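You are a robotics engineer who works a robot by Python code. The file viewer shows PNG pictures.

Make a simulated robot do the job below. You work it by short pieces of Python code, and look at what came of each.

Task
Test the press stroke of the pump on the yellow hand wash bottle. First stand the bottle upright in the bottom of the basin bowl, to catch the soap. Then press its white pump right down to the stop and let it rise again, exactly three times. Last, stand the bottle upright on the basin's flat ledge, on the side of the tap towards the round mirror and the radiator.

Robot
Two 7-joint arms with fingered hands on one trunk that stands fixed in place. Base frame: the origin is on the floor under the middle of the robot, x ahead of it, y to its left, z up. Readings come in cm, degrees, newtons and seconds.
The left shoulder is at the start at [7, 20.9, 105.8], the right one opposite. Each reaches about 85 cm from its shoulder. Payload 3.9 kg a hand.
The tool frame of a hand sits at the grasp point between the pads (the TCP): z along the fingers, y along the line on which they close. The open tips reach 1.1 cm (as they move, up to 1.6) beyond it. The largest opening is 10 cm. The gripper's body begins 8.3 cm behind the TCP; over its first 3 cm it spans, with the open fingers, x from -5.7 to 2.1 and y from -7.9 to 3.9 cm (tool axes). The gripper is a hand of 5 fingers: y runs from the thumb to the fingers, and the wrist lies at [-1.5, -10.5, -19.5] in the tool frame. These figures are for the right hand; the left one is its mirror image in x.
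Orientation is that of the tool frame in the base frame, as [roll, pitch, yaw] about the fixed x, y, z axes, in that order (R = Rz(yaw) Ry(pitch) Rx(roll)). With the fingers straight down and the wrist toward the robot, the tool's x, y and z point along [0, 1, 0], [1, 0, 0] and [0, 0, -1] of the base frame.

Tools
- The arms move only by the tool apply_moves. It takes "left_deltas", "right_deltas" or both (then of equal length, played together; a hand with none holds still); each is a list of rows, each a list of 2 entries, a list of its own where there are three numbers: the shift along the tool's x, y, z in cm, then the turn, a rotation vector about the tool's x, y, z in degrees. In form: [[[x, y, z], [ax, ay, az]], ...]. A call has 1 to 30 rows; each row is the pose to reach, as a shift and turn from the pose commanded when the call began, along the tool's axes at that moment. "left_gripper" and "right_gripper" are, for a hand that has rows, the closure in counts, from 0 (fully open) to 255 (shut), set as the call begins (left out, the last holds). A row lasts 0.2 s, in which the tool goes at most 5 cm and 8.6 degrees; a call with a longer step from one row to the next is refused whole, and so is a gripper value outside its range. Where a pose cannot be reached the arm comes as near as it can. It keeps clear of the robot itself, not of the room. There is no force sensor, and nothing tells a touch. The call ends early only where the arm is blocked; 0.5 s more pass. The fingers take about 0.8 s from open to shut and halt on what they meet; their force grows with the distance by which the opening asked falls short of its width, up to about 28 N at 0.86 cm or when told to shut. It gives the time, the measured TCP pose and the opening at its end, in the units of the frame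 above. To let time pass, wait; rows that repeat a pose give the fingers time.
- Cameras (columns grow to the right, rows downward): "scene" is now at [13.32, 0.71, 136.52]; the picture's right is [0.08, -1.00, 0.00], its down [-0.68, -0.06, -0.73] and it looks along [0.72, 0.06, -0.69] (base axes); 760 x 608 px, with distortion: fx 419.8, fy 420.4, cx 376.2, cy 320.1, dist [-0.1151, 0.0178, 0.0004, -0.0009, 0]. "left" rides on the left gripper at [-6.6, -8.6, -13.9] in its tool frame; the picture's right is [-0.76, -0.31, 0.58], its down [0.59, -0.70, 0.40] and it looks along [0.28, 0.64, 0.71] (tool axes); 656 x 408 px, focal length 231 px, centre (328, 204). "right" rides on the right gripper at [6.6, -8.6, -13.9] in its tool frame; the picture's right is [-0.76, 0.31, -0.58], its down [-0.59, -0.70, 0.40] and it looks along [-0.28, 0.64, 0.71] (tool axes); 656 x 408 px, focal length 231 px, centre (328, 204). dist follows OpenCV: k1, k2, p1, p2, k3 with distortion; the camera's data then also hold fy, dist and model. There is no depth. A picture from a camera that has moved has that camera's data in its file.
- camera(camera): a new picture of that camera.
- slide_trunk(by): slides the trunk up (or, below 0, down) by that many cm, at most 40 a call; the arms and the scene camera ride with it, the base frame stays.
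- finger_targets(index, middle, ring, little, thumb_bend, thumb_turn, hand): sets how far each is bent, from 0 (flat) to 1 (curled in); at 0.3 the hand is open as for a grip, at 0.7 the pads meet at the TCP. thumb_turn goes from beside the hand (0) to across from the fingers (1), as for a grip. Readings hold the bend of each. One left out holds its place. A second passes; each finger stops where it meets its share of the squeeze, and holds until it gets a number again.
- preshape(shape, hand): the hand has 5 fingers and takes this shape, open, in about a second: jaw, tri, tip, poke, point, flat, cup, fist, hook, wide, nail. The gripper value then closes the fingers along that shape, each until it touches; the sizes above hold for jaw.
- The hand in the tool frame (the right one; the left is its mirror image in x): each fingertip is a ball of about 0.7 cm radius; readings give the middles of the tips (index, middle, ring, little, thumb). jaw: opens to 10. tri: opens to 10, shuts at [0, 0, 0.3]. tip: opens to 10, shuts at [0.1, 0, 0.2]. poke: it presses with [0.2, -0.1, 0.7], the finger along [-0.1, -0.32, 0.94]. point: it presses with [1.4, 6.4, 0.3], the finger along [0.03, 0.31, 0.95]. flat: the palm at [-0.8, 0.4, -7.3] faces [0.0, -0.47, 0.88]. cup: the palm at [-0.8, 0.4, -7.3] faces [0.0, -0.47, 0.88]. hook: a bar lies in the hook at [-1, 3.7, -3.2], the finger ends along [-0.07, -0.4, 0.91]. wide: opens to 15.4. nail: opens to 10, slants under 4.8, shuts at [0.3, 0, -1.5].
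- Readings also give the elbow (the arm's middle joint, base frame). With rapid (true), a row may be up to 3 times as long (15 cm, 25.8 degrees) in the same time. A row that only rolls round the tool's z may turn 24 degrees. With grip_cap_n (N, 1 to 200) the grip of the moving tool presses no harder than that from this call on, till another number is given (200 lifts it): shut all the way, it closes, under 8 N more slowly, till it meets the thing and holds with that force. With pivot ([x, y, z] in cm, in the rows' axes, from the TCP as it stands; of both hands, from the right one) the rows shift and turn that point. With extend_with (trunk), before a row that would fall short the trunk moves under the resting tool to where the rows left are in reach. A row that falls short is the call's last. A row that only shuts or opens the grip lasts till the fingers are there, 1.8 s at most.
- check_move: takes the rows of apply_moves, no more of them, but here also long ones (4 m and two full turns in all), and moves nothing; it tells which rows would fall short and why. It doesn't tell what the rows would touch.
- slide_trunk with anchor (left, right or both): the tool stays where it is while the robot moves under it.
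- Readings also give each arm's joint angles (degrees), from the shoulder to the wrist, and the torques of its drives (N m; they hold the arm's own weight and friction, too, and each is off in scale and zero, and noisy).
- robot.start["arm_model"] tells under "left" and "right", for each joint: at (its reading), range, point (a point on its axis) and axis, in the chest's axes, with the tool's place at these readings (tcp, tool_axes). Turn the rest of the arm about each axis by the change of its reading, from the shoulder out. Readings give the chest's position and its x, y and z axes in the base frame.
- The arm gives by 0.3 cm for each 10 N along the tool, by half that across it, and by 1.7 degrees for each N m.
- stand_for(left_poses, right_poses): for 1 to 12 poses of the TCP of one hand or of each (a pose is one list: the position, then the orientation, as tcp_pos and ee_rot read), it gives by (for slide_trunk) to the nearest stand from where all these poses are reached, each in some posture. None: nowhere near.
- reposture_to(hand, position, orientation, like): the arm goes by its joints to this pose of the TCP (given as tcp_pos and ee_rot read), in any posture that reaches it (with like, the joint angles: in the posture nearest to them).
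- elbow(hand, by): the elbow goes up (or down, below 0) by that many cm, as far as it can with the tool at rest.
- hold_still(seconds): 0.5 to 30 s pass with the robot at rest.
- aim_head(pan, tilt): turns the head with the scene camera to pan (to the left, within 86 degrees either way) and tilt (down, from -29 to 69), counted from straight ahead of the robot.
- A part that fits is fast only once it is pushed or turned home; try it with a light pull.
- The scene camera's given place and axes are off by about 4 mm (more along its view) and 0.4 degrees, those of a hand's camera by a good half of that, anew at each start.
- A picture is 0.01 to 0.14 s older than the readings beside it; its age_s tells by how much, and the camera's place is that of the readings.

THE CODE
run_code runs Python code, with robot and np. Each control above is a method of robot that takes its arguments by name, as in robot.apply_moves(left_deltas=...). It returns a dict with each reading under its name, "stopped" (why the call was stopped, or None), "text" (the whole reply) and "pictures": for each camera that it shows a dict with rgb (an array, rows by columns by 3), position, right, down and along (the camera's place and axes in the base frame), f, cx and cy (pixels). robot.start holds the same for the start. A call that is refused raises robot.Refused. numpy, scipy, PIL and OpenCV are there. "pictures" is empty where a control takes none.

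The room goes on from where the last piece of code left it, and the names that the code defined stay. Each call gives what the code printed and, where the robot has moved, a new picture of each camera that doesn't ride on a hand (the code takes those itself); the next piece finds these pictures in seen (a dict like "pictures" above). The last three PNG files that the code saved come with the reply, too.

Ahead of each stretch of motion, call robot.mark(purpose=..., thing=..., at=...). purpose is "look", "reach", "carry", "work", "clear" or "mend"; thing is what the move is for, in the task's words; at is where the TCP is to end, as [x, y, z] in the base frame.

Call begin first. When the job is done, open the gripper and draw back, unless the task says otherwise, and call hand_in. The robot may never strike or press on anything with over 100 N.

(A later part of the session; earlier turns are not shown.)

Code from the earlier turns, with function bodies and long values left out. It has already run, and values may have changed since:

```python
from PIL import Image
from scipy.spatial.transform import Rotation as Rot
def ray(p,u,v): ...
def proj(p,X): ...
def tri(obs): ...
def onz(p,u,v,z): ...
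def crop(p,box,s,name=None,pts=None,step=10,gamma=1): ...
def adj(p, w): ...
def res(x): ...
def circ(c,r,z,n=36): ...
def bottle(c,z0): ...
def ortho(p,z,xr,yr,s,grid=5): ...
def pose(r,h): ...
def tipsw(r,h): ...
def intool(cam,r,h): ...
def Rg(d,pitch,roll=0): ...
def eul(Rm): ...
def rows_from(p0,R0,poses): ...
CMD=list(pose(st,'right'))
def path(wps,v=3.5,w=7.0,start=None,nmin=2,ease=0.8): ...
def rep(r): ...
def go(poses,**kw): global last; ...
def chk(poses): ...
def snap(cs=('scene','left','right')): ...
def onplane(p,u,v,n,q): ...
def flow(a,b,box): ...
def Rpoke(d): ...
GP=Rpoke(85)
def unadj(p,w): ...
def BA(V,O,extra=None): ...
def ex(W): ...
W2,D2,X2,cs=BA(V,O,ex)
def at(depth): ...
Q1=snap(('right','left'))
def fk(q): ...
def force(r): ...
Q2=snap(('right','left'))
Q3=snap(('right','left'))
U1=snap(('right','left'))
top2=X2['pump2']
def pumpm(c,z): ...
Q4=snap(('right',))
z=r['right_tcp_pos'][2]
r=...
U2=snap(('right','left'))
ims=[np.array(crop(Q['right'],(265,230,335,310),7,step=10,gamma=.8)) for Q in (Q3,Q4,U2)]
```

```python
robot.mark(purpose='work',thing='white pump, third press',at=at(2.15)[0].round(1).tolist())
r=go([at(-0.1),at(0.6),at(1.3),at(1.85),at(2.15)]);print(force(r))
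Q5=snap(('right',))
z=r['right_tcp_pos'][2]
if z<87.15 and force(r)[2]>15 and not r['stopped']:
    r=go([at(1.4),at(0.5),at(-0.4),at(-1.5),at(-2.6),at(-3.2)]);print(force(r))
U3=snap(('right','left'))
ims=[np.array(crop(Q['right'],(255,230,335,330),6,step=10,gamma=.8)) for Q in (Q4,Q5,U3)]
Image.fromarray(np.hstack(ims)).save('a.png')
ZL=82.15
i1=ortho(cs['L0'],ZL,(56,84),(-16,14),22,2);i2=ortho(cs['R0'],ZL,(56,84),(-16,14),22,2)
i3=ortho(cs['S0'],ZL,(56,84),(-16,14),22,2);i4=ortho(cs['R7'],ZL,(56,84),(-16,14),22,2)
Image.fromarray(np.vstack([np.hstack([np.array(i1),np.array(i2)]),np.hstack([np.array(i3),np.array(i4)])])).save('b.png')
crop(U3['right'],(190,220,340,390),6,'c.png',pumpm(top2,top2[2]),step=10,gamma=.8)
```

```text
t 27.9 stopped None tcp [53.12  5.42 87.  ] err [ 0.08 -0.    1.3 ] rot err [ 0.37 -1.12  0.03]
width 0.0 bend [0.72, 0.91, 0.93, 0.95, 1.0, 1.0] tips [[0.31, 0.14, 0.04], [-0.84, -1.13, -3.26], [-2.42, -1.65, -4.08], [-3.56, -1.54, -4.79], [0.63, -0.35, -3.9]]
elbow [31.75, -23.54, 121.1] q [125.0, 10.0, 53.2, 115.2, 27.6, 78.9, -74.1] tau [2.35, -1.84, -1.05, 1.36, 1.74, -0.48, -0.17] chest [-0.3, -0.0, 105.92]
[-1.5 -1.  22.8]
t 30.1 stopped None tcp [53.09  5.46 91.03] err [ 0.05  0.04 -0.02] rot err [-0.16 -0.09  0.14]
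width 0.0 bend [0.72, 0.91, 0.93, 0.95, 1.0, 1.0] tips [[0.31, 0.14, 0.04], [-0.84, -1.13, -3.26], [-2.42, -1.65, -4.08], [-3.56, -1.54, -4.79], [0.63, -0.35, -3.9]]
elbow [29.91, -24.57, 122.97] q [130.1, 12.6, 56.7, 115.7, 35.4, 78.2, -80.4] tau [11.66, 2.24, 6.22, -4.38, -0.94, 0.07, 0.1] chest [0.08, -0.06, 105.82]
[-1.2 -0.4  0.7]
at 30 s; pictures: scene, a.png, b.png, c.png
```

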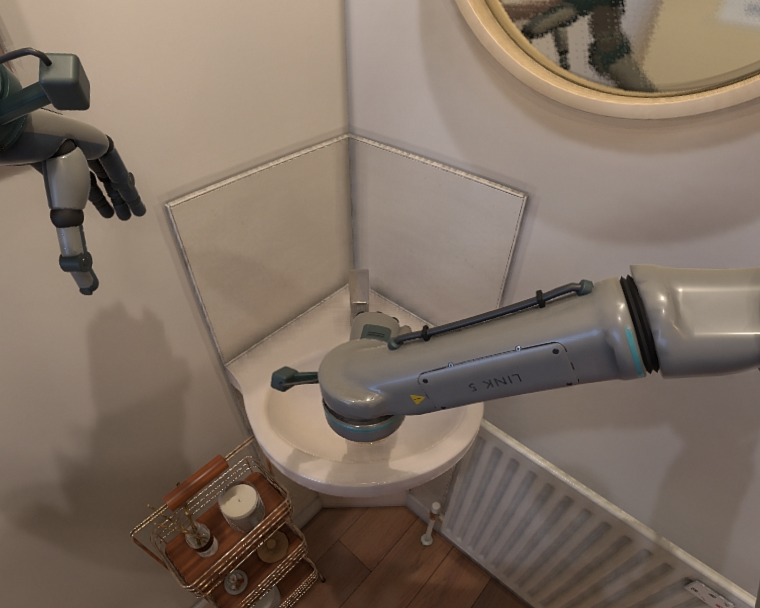

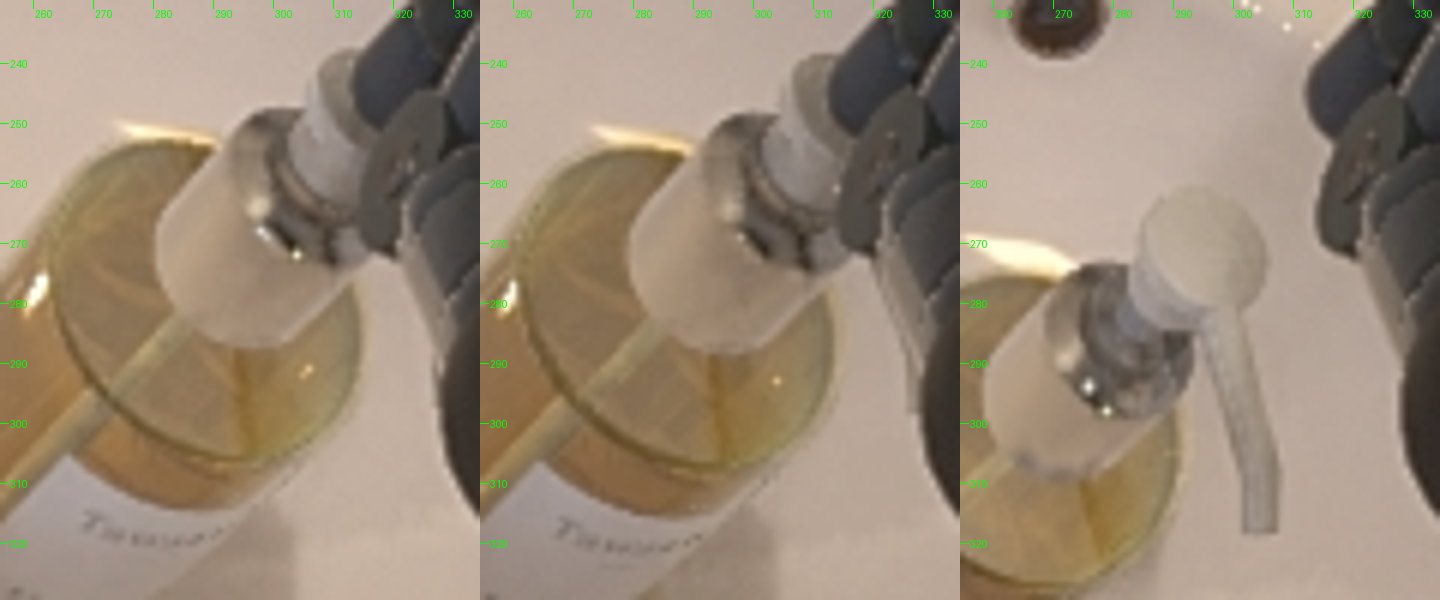

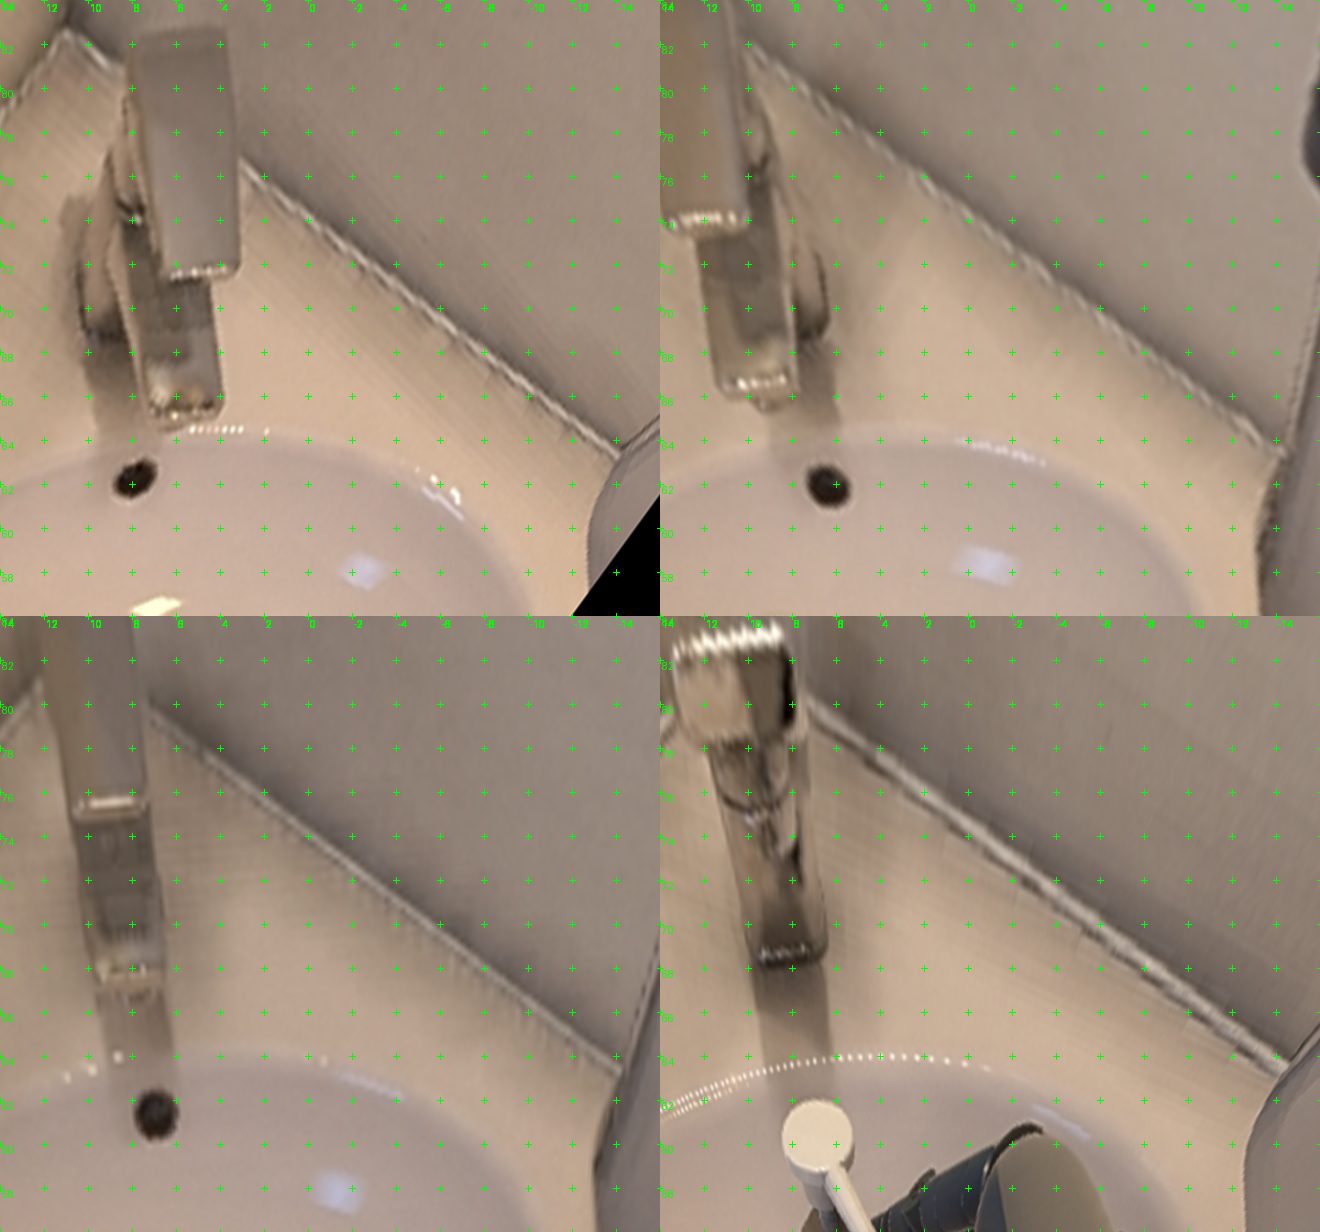

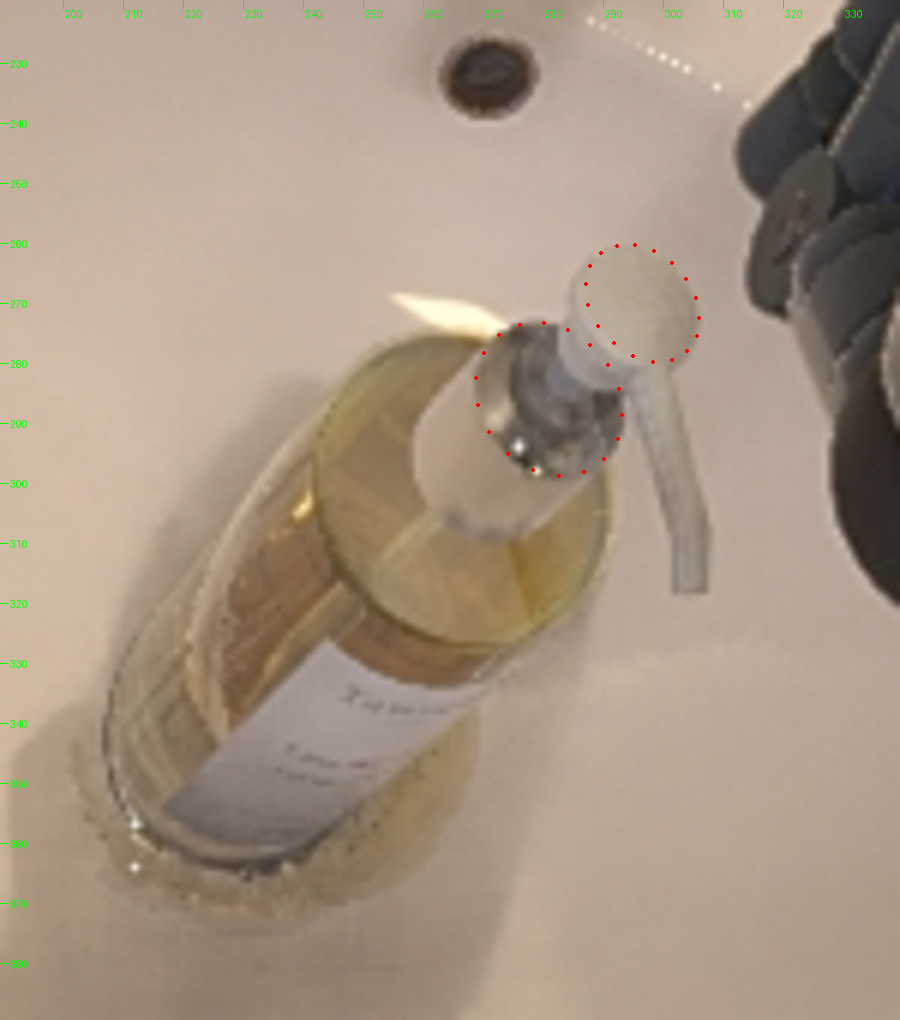

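```python
def chain(pts,rs,n=4):
    o=[]
    for i in range(len(pts)-1):
        for t in np.linspace(0,1,n): o.append(np.r_[np.array(pts[i])*(1-t)+np.array(pts[i+1])*t,rs[i]*(1-t)+rs[i+1]*t])
    return o
def hand(h):  # h: half distance of tip centres
    k=(5.8-h)/2.8
    S_=chain([(0.5,-2.5,-8.8),(0.5,-3.7+.2*k,-7),(0.45,-4.7+.5*k,-5.35),(0.07,-5.84+1.6*k,-1.8),(0,-h,0.3),(0,-h-.6,0.7)],[1.4,1.55,1.1,1.0,.8,.4])
    for x0,x1,zt,dy in[(0.1,0.6,0.3,0),(-1.5,-1.1,0.4,0),(-3,-2.8,0,-.2),(-4.5,-4.3,-1.5,-.2)]:
        S_+=chain([(x0,4.2,-6.9+min(zt,0)*.3),((x0+x1)/2,4.8-.5*k,-3.3+min(zt,0)),(x1,h+dy,zt)],[1.1,.95,.75])
        S_+=chain([(x0,3.2,-7.6),(x0*.8,-3,-11.3)],[1.3,1.9])
    S_+=[np.array(a) for a in[(-1.5,-6,-13.5,4.2),(-1.5,-10.5,-19.5,6),(6.9,-9.2,-14.7,2.2),(4,-7.5,-14,1.2)]]
    return np.array(S_)
ta=np.radians(9);tu=np.array([np.cos(ta),np.sin(ta),0]);tv=np.array([-np.sin(ta),np.cos(ta),0]);tc=np.array([61.55,7.2,0])
boxes=[((0,11.8),(-1.6,1.6),(86.3,88.4)),((2.8,11.2),(-1.7,1.7),(90.8,93.0)),((7,11.8),(-1.9,1.9),(82,92))]
def dtap(P):
    q=np.stack([(P-tc)@tu,(P-tc)@tv,P[:,2]],1);ds=[]
    for b in boxes:
        lo=np.array([a[0] for a in b]);hi=np.array([a[1] for a in b]);ds.append(np.linalg.norm(np.maximum(0,np.maximum(lo-q,q-hi)),axis=1))
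    return np.min(ds,0)
nR=np.array([-0.792,0.611,0]);pR=np.array([63.31,-14.28,0])
def dbowl(P):
    # distance to a half-ellipsoid bowl + flat top
    th,ph=np.meshgrid(np.linspace(0,2*np.pi,90),np.linspace(0,np.pi/2,20));a=np.radians(10)
    e=np.stack([11*np.sin(ph)*np.cos(th),16*np.sin(ph)*np.sin(th),-9.6*np.cos(ph)],-1).reshape(-1,3)
    top_=np.vstack([np.stack([(11+s)*np.cos(th[0]),(16+s)*np.sin(th[0]),0*th[0]],1) for s in (1,2,3,4)])
    E=np.vstack([e,top_])@Rot.from_euler('z',a).as_matrix().T+[53.3,5.5,ZL]
    return np.linalg.norm(P[:,None]-E[None],axis=2).min(1)
def clr(p,Rm,h):
    Sx=hand(h);P=p+Sx[:,:3]@Rm.T
    return np.round([(dtap(P)-Sx[:,3]).min(),((P-pR)@nR-Sx[:,3]).min(),(dbowl(P)-Sx[:,3]).min()],1)
for c in[(68.3,-0.4),(68.0,-1.0),(67.7,-1.4)]:
  for pit in(43,50):
    print(c,pit,[(d,clr(np.r_[c,ZL+8.0],Rg(d,pit),3.05)[:2].tolist(),clr(np.r_[c,ZL+8.0],Rg(d,pit),4.0)[:2].tolist()) for d in(5,-5,-15)])
noz=onz(U3['right'],304.3,317.8,86.45);tp=onz(U3['right'],295.0,270.8,87.16);print(noz,tp,np.degrees(np.arctan2(*(noz-tp)[1::-1])))
for d in(35,45,55,65):
  for pit in(43,47,50):
    Rm=Rg(d,pit);p=np.r_[tp[:2],80.65];Sx=hand(3.05);P=p+Sx[:,:3]@Rm.T
    print(d,pit,clr(p,Rm,5),'nozzle',(np.linalg.norm(P-noz,axis=1)-Sx[:,3]-.3).min().round(1))
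```

```text
(68.3, -0.4) 43 [(5, [1.4, 1.2], [1.0, 0.6]), (-5, [1.0, 1.6], [0.7, 1.1]), (-15, [0.8, 2.0], [0.5, 1.7])]
(68.3, -0.4) 50 [(5, [1.5, 1.2], [1.0, 0.6]), (-5, [1.2, 1.6], [0.9, 1.1]), (-15, [1.0, 2.0], [0.8, 1.6])]
(68.0, -1.0) 43 [(5, [1.9, 1.1], [1.5, 0.5]), (-5, [1.6, 1.5], [1.3, 1.0]), (-15, [1.3, 1.9], [1.1, 1.5])]
(68.0, -1.0) 50 [(5, [2.0, 1.1], [1.5, 0.5]), (-5, [1.7, 1.5], [1.4, 0.9]), (-15, [1.5, 1.9], [1.3, 1.5])]
(67.7, -1.4) 43 [(5, [2.3, 1.1], [1.9, 0.5]), (-5, [1.9, 1.5], [1.6, 1.0]), (-15, [1.6, 1.9], [1.4, 1.5])]
(67.7, -1.4) 50 [(5, [2.4, 1.1], [1.9, 0.5]), (-5, [2.0, 1.4], [1.8, 0.9]), (-15, [1.9, 1.9], [1.6, 1.5])]
[50.03  4.02 86.45] [53.06  5.83 87.16] -149.1476053870017
35 43 [ 7.6 14.7  1.1] nozzle 1.4
35 47 [ 7.7 14.7  1.8] nozzle 1.1
35 50 [ 7.7 14.7  2.3] nozzle 0.9
45 43 [ 7.  14.6  1.3] nozzle 1.1
45 47 [ 7.  14.6  2. ] nozzle 0.9
45 50 [ 7.1 14.6  2.6] nozzle 0.8
55 43 [ 6.5 14.5  1.6] nozzle 0.8
55 47 [ 6.5 14.5  2.4] nozzle 0.6
55 50 [ 6.4 14.5  2.9] nozzle 0.4
65 43 [ 6.  13.4  1.9] nozzle 0.6
65 47 [ 5.9 13.4  2.7] nozzle 0.3
65 50 [ 5.8 13.4  3.3] nozzle 0.1
at 30 s; pictures: none, as the robot has not moved
```

```python
G3=Rg(40,47);g3=np.array([53.35,5.66,80.55])
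def slerp(A,B,t): return Rot.from_rotvec(t*Rot.from_matrix(B@A.T).as_rotvec()).as_matrix()@A
ps=path([((52.5,5.1,88.6),slerp(GP,G3,.6)),((52.4,4.9,84.6),slerp(GP,G3,.95)),(g3,G3)],v=2.6,w=7.5)
ax=np.array([53.2,5.7])
Bp=np.vstack([circ(ax,2.5,z) for z in np.arange(73,82.4,.5)]+[circ(ax,1.3,z) for z in np.arange(82.5,87.3,.5)]+[np.linspace(np.r_[ax,87],noz,8)])
for a,b in ps:
    Sx=hand(5.1);P=a+Sx[:,:3]@b.T
    print(a.round(1),clr(a,b,5.1),(np.linalg.norm(P[:,None]-Bp[None],axis=2).min(1)-Sx[:,3]).min().round(1))
chk(ps)
```

```text
[53.   5.4 90.9] [ 4.8 13.4  8.1] 2.9
[53.   5.4 90.7] [ 4.7 13.5  8. ] 3.0
[52.9  5.4 90.4] [ 4.6 13.6  7.9] 3.2
[52.8  5.3 89.9] [ 4.6 13.8  7.7] 3.2
[52.6  5.2 89.3] [ 4.7 14.1  7.5] 3.2
[52.5  5.1 88.5] [ 5.  14.4  7.3] 3.2
[52.3  4.9 87.4] [ 5.6 14.5  7. ] 3.0
[52.3  4.8 85.9] [ 6.1 14.5  6.2] 3.0
[52.5  5.  84.2] [ 6.3 14.5  4.3] 2.4
[52.8  5.2 82.5] [ 6.6 14.4  3.2] 1.7
[53.2  5.5 81.3] [ 7.  14.3  2.4] 1.4
[53.4  5.7 80.6] [ 7.3 14.2  1.9] 1.2
12 every row is in reach
right fingertips at the last pose, as now bent (base frame): [[53.7, 5.7, 80.8], [50.6, 4.7, 82.3], [48.9, 4.0, 82.0], [47.9, 3.1, 81.7], [51.5, 4.5, 83.9]]
at 30 s; pictures: scene
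```

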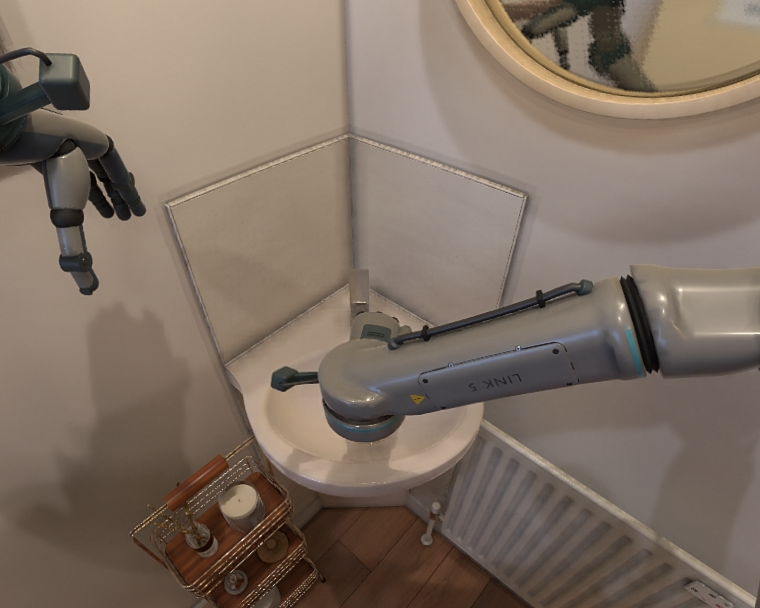

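```python
robot.mark(purpose='reach',thing='yellow hand wash bottle',at=g3.round(1).tolist())
r=robot.preshape(shape='jaw',hand='right');rep(r)
if r['right_width']>7.5:
    r=go(ps,right_gripper=32,grip_cap_n=15)
P9=snap()
def bottle(c,z0): return np.vstack([circ(c,2.5,z0),circ(c,2.45,z0+9.6),circ(c,1.2,z0+11.8,18),circ(c,.9,z0+14.55,18)])
pts=np.vstack([bottle(ax,72.62),tipsw(r,'right')])
crop(P9['right'],(200,100,500,380),4,'a.png',pts,step=20)
crop(P9['left'],(480,150,620,270),7,'b.png',pts,step=20)
```

```text
t 31.0 stopped None tcp [53.11  5.46 90.98] err [ 0.07  0.04 -0.07] rot err [-0.16 -0.09  0.14]
width 9.75 bend [0.31, 0.35, 0.36, 0.41, 0.3, 0.99] tips [[0.58, 5.42, -0.09], [-1.09, 5.12, 0.47], [-2.83, 4.86, 0.25], [-4.2, 4.59, -1.7], [0.06, -5.36, 0.44]]
elbow [29.91, -24.57, 122.97] q [130.0, 12.6, 56.6, 115.7, 35.3, 78.2, -80.3] tau [11.93, 1.83, 6.11, -4.02, -1.04, 0.16, 0.11] chest [0.1, -0.06, 105.82]
t 33.8 stopped None tcp [53.34  5.69 80.59] err [-0.01  0.03  0.04] rot err [-0.23 -0.07  0.1 ]
width 8.74 bend [0.35, 0.35, 0.35, 0.34, 0.35, 0.98] tips [[0.57, 4.97, 0.2], [-1.13, 5.02, 0.39], [-2.69, 5.06, 0.12], [-4.4, 5.02, -1.91], [0.03, -5.21, 0.3]]
elbow [34.85, -22.98, 113.12] q [108.3, 9.5, 55.0, 112.1, 14.6, 94.4, -25.5] tau [12.84, 0.94, 6.79, -1.53, -0.96, 0.15, 0.07] chest [-0.04, -0.04, 105.77]
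at 34 s; pictures: scene, a.png, b.png
```

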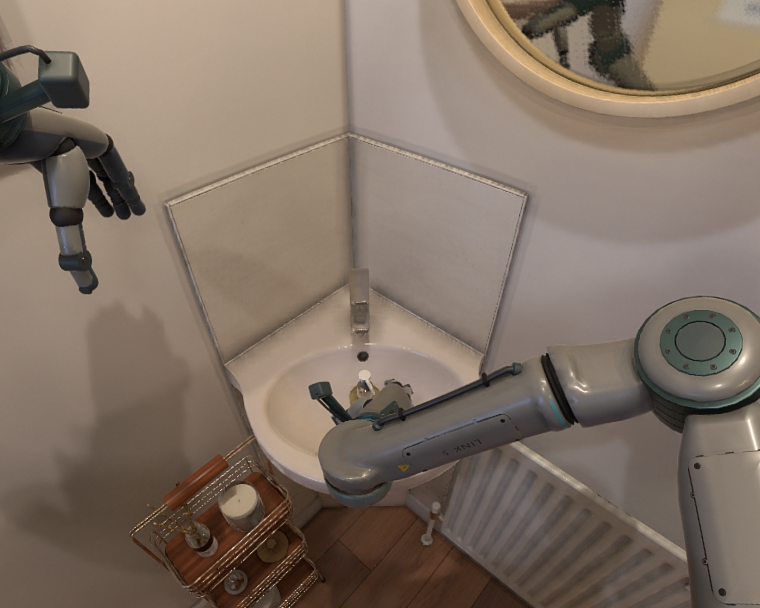

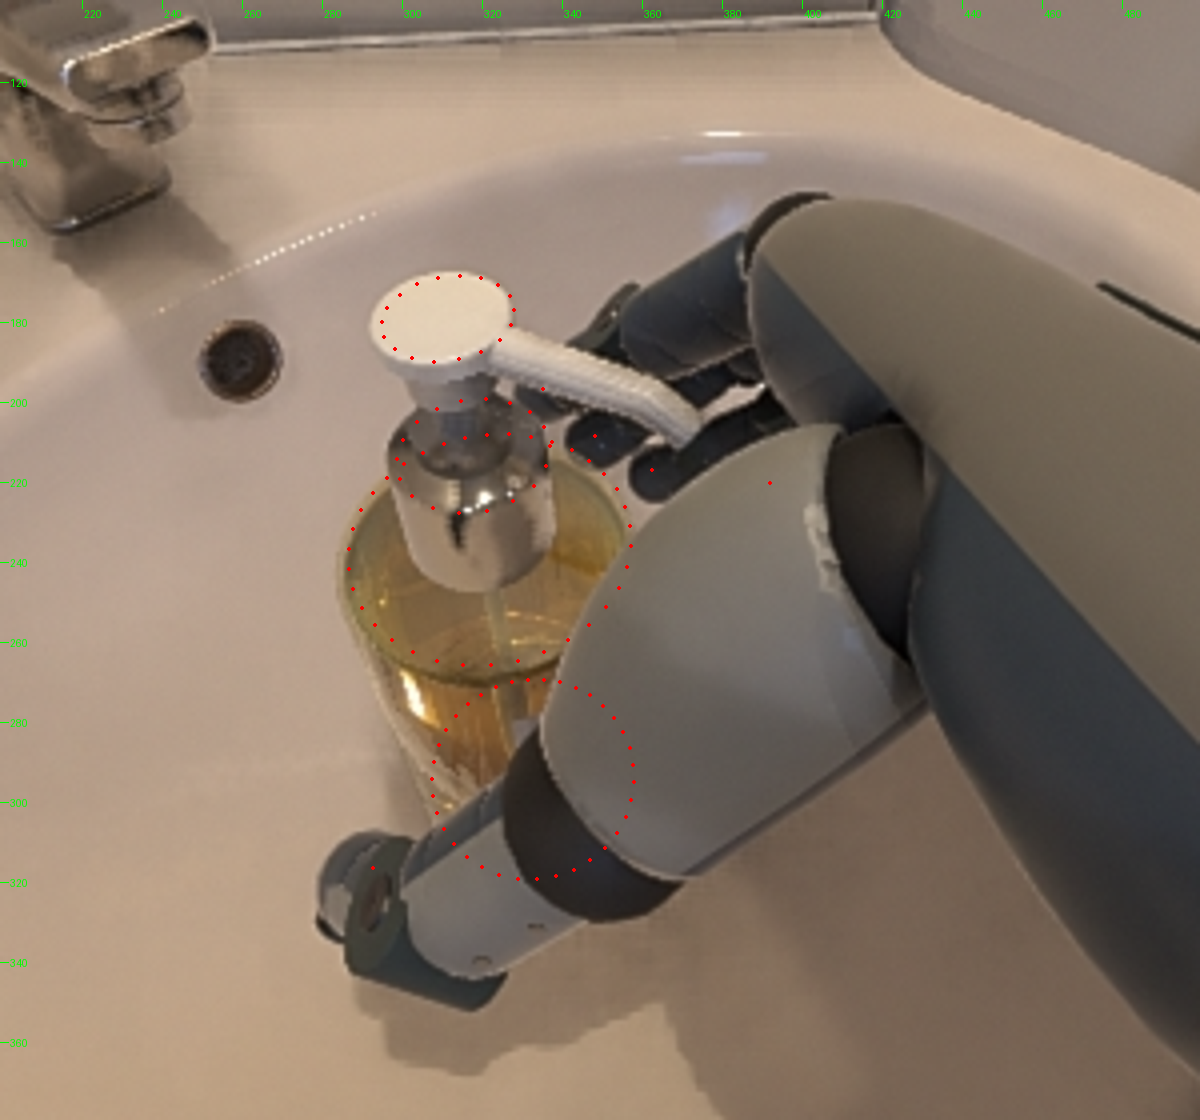

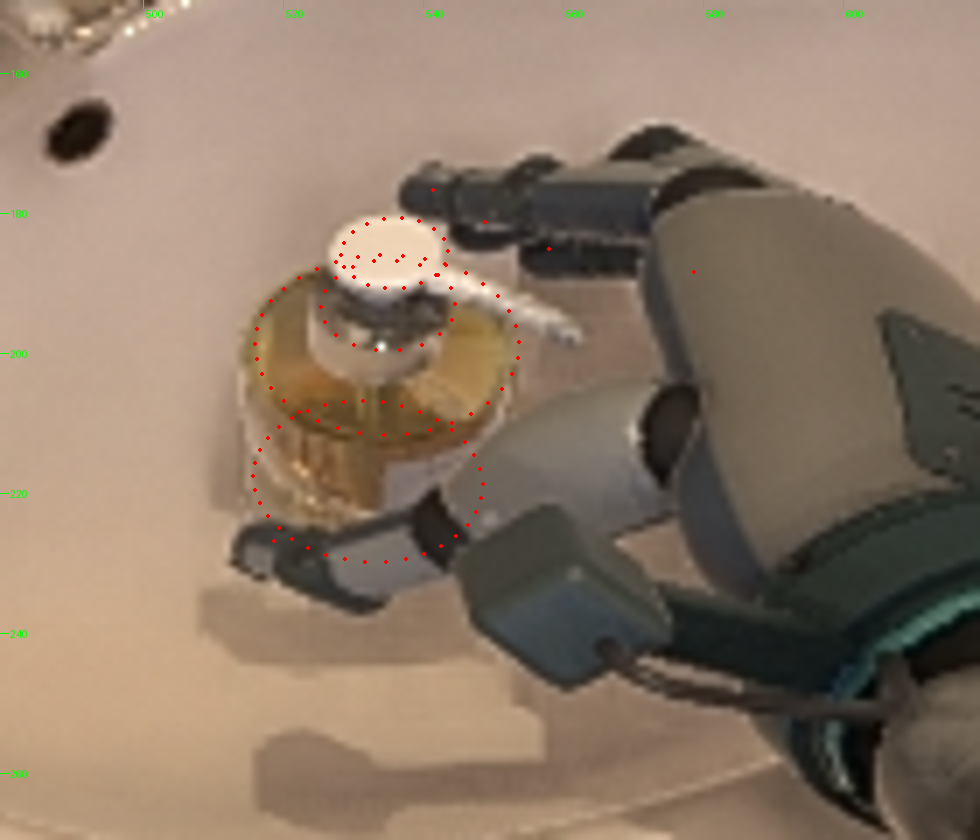

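```python
r=go([tuple(CMD)],right_gripper=255,grip_cap_n=15)
P10=snap()
print('pump',flow(P9['right'],P10['right'],(290,165,330,200)),'shoulder',flow(P9['right'],P10['right'],(282,225,320,272)))
crop(P10['right'],(200,100,500,380),4,'a.png',bottle(ax,72.62),step=20)
p,Rm=pose(r,'right');base_t=Rm.T@(np.r_[53.2,5.7,72.65]-p);print(base_t)
G4=Rg(-12,47);FIN=np.array([67.9,-1.1,ZL]);f4=FIN-G4@base_t;print(f4)
ps=path([((53.5,5.3,85.5),Rg(38,47)),((55.3,1.5,92.3),Rg(24,47)),((61.0,-2.3,94.8),Rg(2,47)),((66.3,-1.8,94.0),Rg(-10,47)),(f4+[0,0,1.6],G4)],v=3.0)
for a,b in ps:
    bb=a+b@base_t;Bq=bottle(bb,bb[2]);Bq=np.vstack([Bq,circ(bb,2.5,bb[2]+3),circ(bb,2.5,bb[2]+6)])
    print(a.round(1),clr(a,b,3.05),'bottle: tap',dtap(Bq).min().round(1),'bowl',dbowl(Bq).min().round(1),'wall',((Bq-pR)@nR).min().round(1))
chk(ps+[(f4,G4)])
```

```text
t 36.2 stopped None tcp [53.3   5.72 80.62] err [-0.05  0.06  0.07] rot err [-0.23 -0.07  0.1 ]
width 4.36 bend [0.53, 0.53, 0.57, 0.58, 0.53, 1.0] tips [[0.59, 2.9, 0.39], [-1.1, 2.91, 0.45], [-2.7, 2.27, 0.06], [-4.24, 2.45, -1.14], [0.03, -3.11, 0.28]]
elbow [34.85, -22.98, 113.12] q [108.3, 9.5, 55.0, 112.2, 14.6, 94.4, -25.5] tau [12.79, 0.68, 6.59, -1.67, -0.8, 0.23, 0.07] chest [-0.05, -0.03, 105.77]
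pump (array([-0.1 ,  2.05]), 0.978) shoulder (array([-0.44,  2.45]), 0.728)
[-5.49069008 -0.07967647  5.77730682]
[67.95730671 -1.19363741 90.11989636]
[53.4  5.7 81.6] [ 7.  15.3  2.8] bottle: tap 6.7 bowl 0.8 wall 17.7
[53.4  5.6 83.5] [ 6.1 15.3  4.2] bottle: tap 6.1 bowl 2.7 wall 17.6
[53.6  5.1 86.3] [ 5.7 14.9  6.3] bottle: tap 5.9 bowl 5.3 wall 17.1
[54.1  3.9 89.1] [ 6.1 14.1  8. ] bottle: tap 5.5 bowl 7.5 wall 16.0
[54.9  2.2 91.5] [ 7.6 12.8  9.4] bottle: tap 5.3 bowl 7.3 wall 14.4
[55.9  0.6 93.1] [ 7.6 11.2 10.3] bottle: tap 5.3 bowl 6.6 wall 12.5
[57.4 -0.9 94.1] [ 7.3  9.3 10.8] bottle: tap 5.4 bowl 5.7 wall 10.5
[59.4 -2.  94.6] [ 6.4  7.3 10.6] bottle: tap 5.4 bowl 4.9 wall 8.3
[62.1 -2.3 94.9] [ 4.8  5.2 10.3] bottle: tap 5.4 bowl 4.7 wall 5.9
[64.9 -2.1 94.6] [3.8 3.3 9.8] bottle: tap 5.5 bowl 4.5 wall 3.8
[66.6 -1.7 93.7] [3.  2.3 8.9] bottle: tap 5.3 bowl 3.6 wall 2.6
[67.5 -1.4 92.5] [2.4 1.9 7.7] bottle: tap 5.1 bowl 2.4 wall 2.2
[68.  -1.2 91.7] [2.1 1.7 6.9] bottle: tap 5.1 bowl 1.6 wall 1.9
14 every row is in reach
right fingertips at the last pose, as now bent (base frame): [[68.2, -4.1, 90.3], [66.9, -3.8, 89.1], [65.7, -3.0, 88.3], [63.8, -2.7, 88.1], [68.8, 1.9, 90.0]]
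at 37 s; pictures: scene, a.png
```

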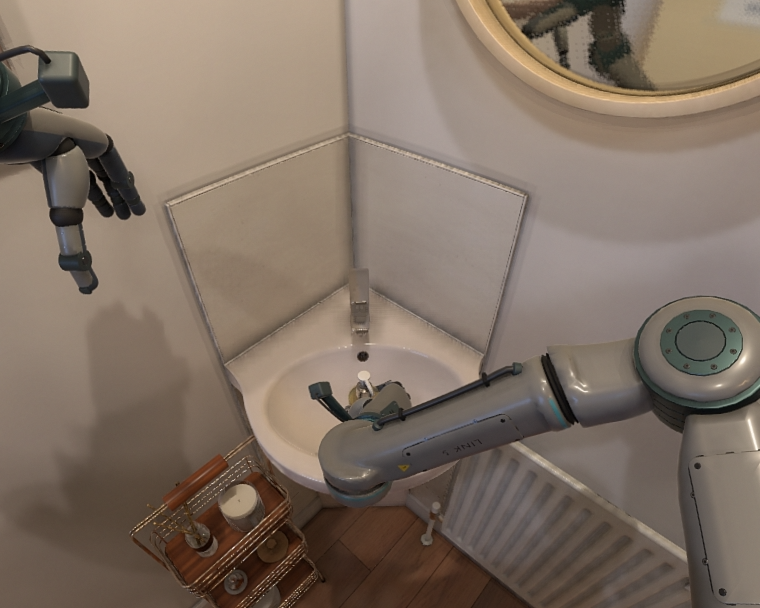

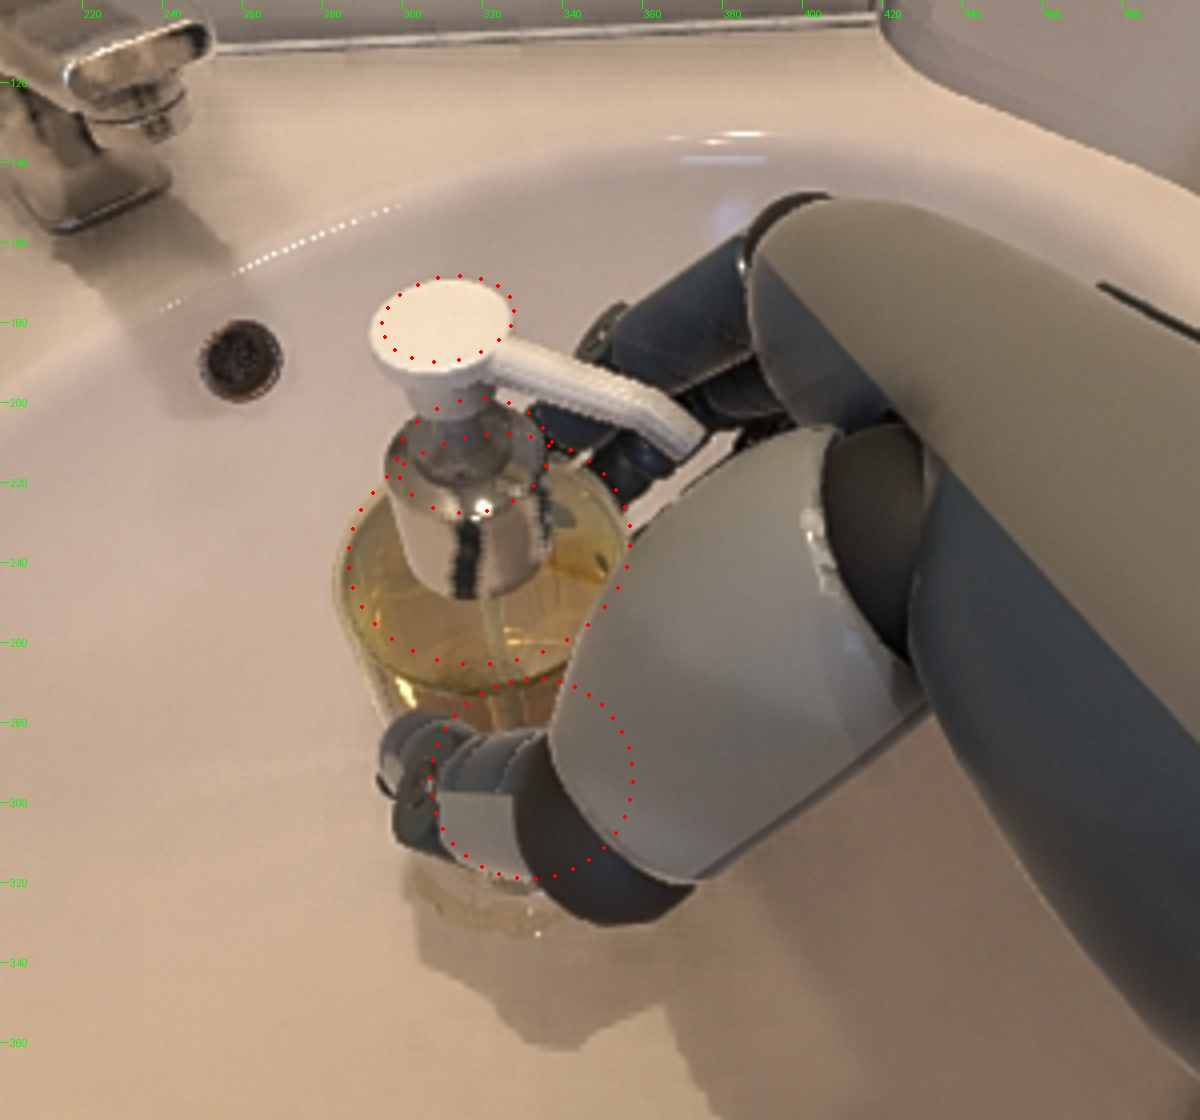

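```python
robot.mark(purpose='carry',thing="yellow hand wash bottle, to the basin's ledge on the mirror side of the tap",at=f4.round(1).tolist())
r=go(ps)
P11=snap()
p,Rm=pose(r,'right');bb=p+Rm@base_t;print(bb)
print('pump',flow(P10['right'],P11['right'],(293,170,328,200)))
pts=np.vstack([bottle(bb,bb[2]),circ(FIN,2.5,ZL)])
crop(P11['right'],(200,100,500,400),4,'a.png',pts,step=20)
crop(P11['left'],(440,50,640,220),5,'b.png',pts,step=20)
crop(P11['scene'],(310,200,490,380),5,'c.png',pts,step=20)
```

```text
t 39.8 stopped None tcp [68.14 -1.12 91.69] err [ 0.18  0.07 -0.03] rot err [ 0.21 -0.05  0.4 ]
width 4.28 bend [0.53, 0.53, 0.57, 0.59, 0.55, 1.0] tips [[0.51, 2.85, 0.39], [-1.14, 2.83, 0.39], [-2.7, 2.27, 0.06], [-4.24, 2.45, -1.14], [0.01, -3.05, 0.2]]
elbow [33.83, -12.21, 112.86] q [108.0, -12.8, 53.9, 50.6, 40.8, 118.6, -47.1] tau [17.89, 2.27, 3.79, -5.27, -1.4, -0.32, 0.22] chest [0.08, -0.08, 105.93]
[68.08822114 -0.99688453 83.72046667]
pump (array([3.67, 1.16]), 0.957)
at 40 s; pictures: scene, a.png, b.png, c.png
```

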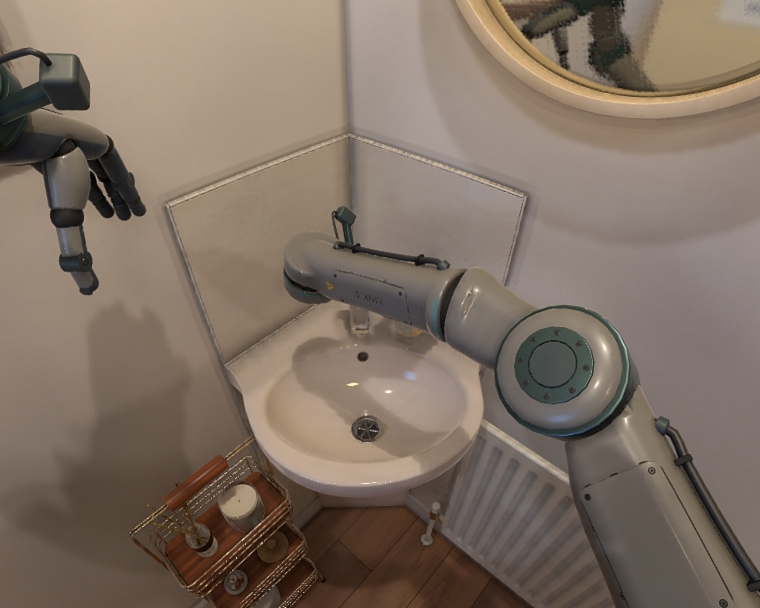

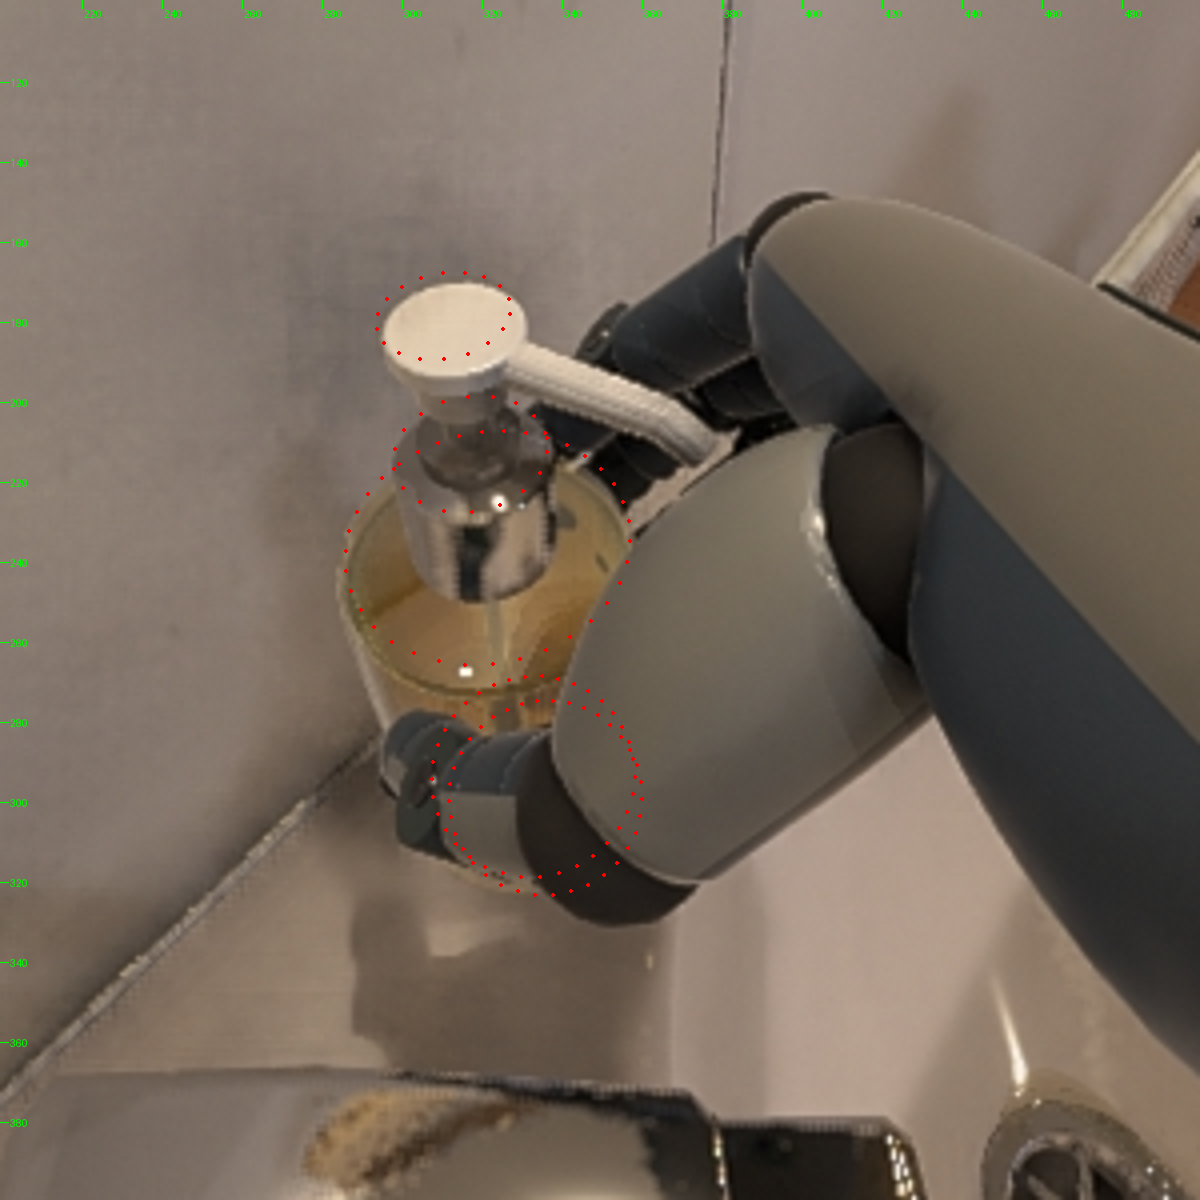

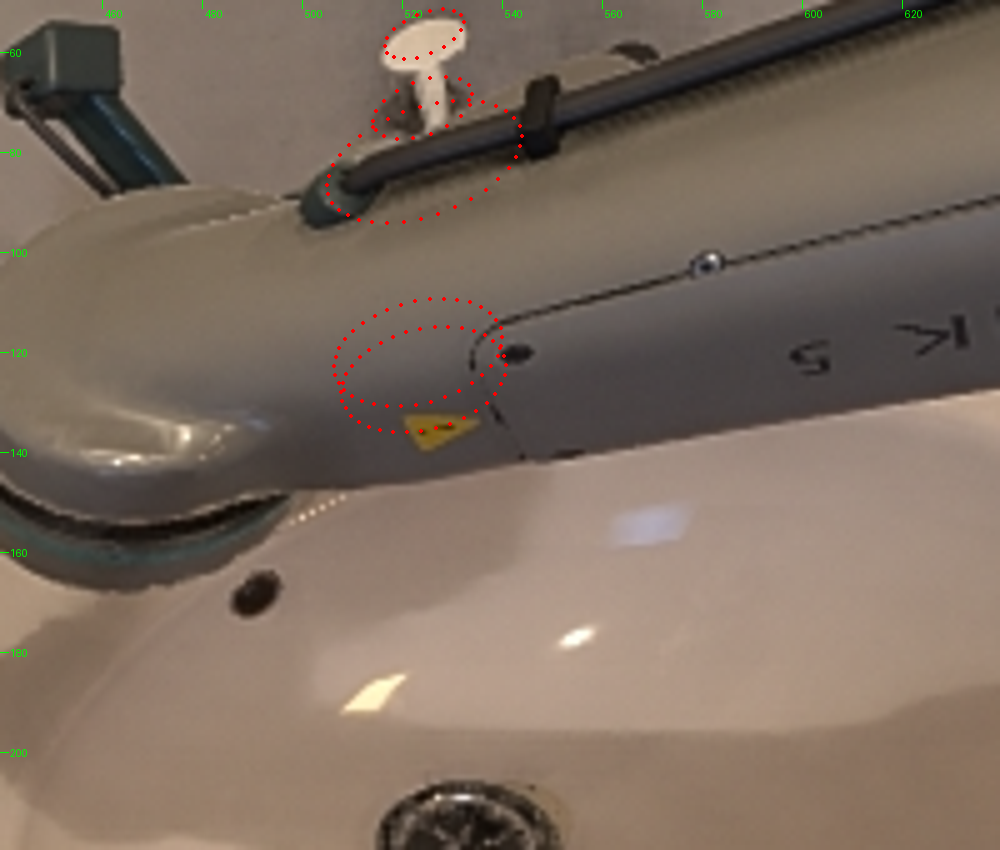

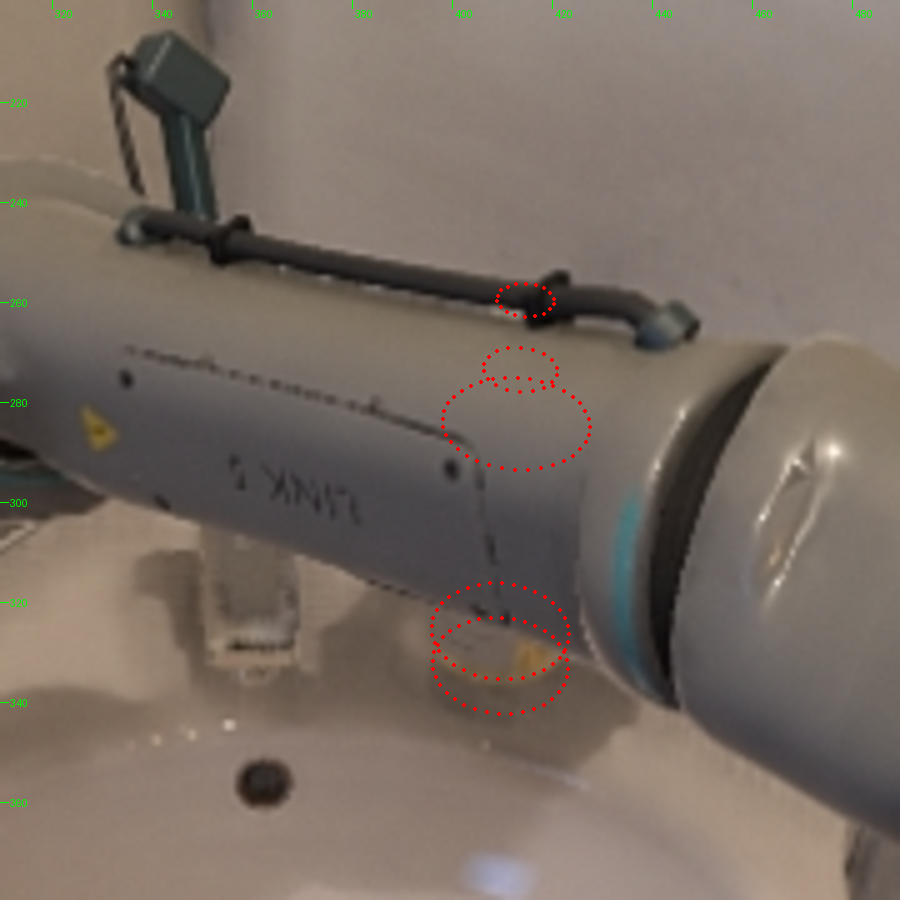

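```python
f5=f4+[-0.03,0,-0.15]
r=go([(f5+[0,0,1.0],G4),(f5+[0,0,.45],G4),(f5+[0,0,.15],G4),(f5,G4)])
P12=snap()
p,Rm=pose(r,'right');bb=p+Rm@base_t;print(bb)
print('pump',flow(P11['right'],P12['right'],(296,171,331,201)))
pts=np.vstack([bottle(FIN,ZL)])
crop(P12['right'],(200,100,500,400),4,'a.png',pts,step=20)
crop(P12['scene'],(360,280,460,370),9,'c.png',pts,step=20)
```

```text
t 40.8 stopped None tcp [68.06 -1.14 90.25] err [0.13 0.05 0.28] rot err [ 0.06 -0.42  0.34]
width 4.28 bend [0.53, 0.53, 0.58, 0.59, 0.55, 1.0] tips [[0.52, 2.97, 0.35], [-1.14, 2.83, 0.39], [-2.7, 2.27, 0.06], [-4.24, 2.45, -1.14], [0.16, -3.18, 0.15]]
elbow [33.92, -12.08, 111.86] q [106.4, -12.8, 53.6, 50.7, 40.2, 117.6, -45.3] tau [13.75, 1.28, 3.35, -3.17, -0.22, 0.23, 0.01] chest [-0.04, 0.08, 105.84]
[68.06074584 -1.03815778 82.27999827]
pump (array([-1.66, -1.75]), 0.992)
at 41 s; pictures: scene, a.png, c.png
```

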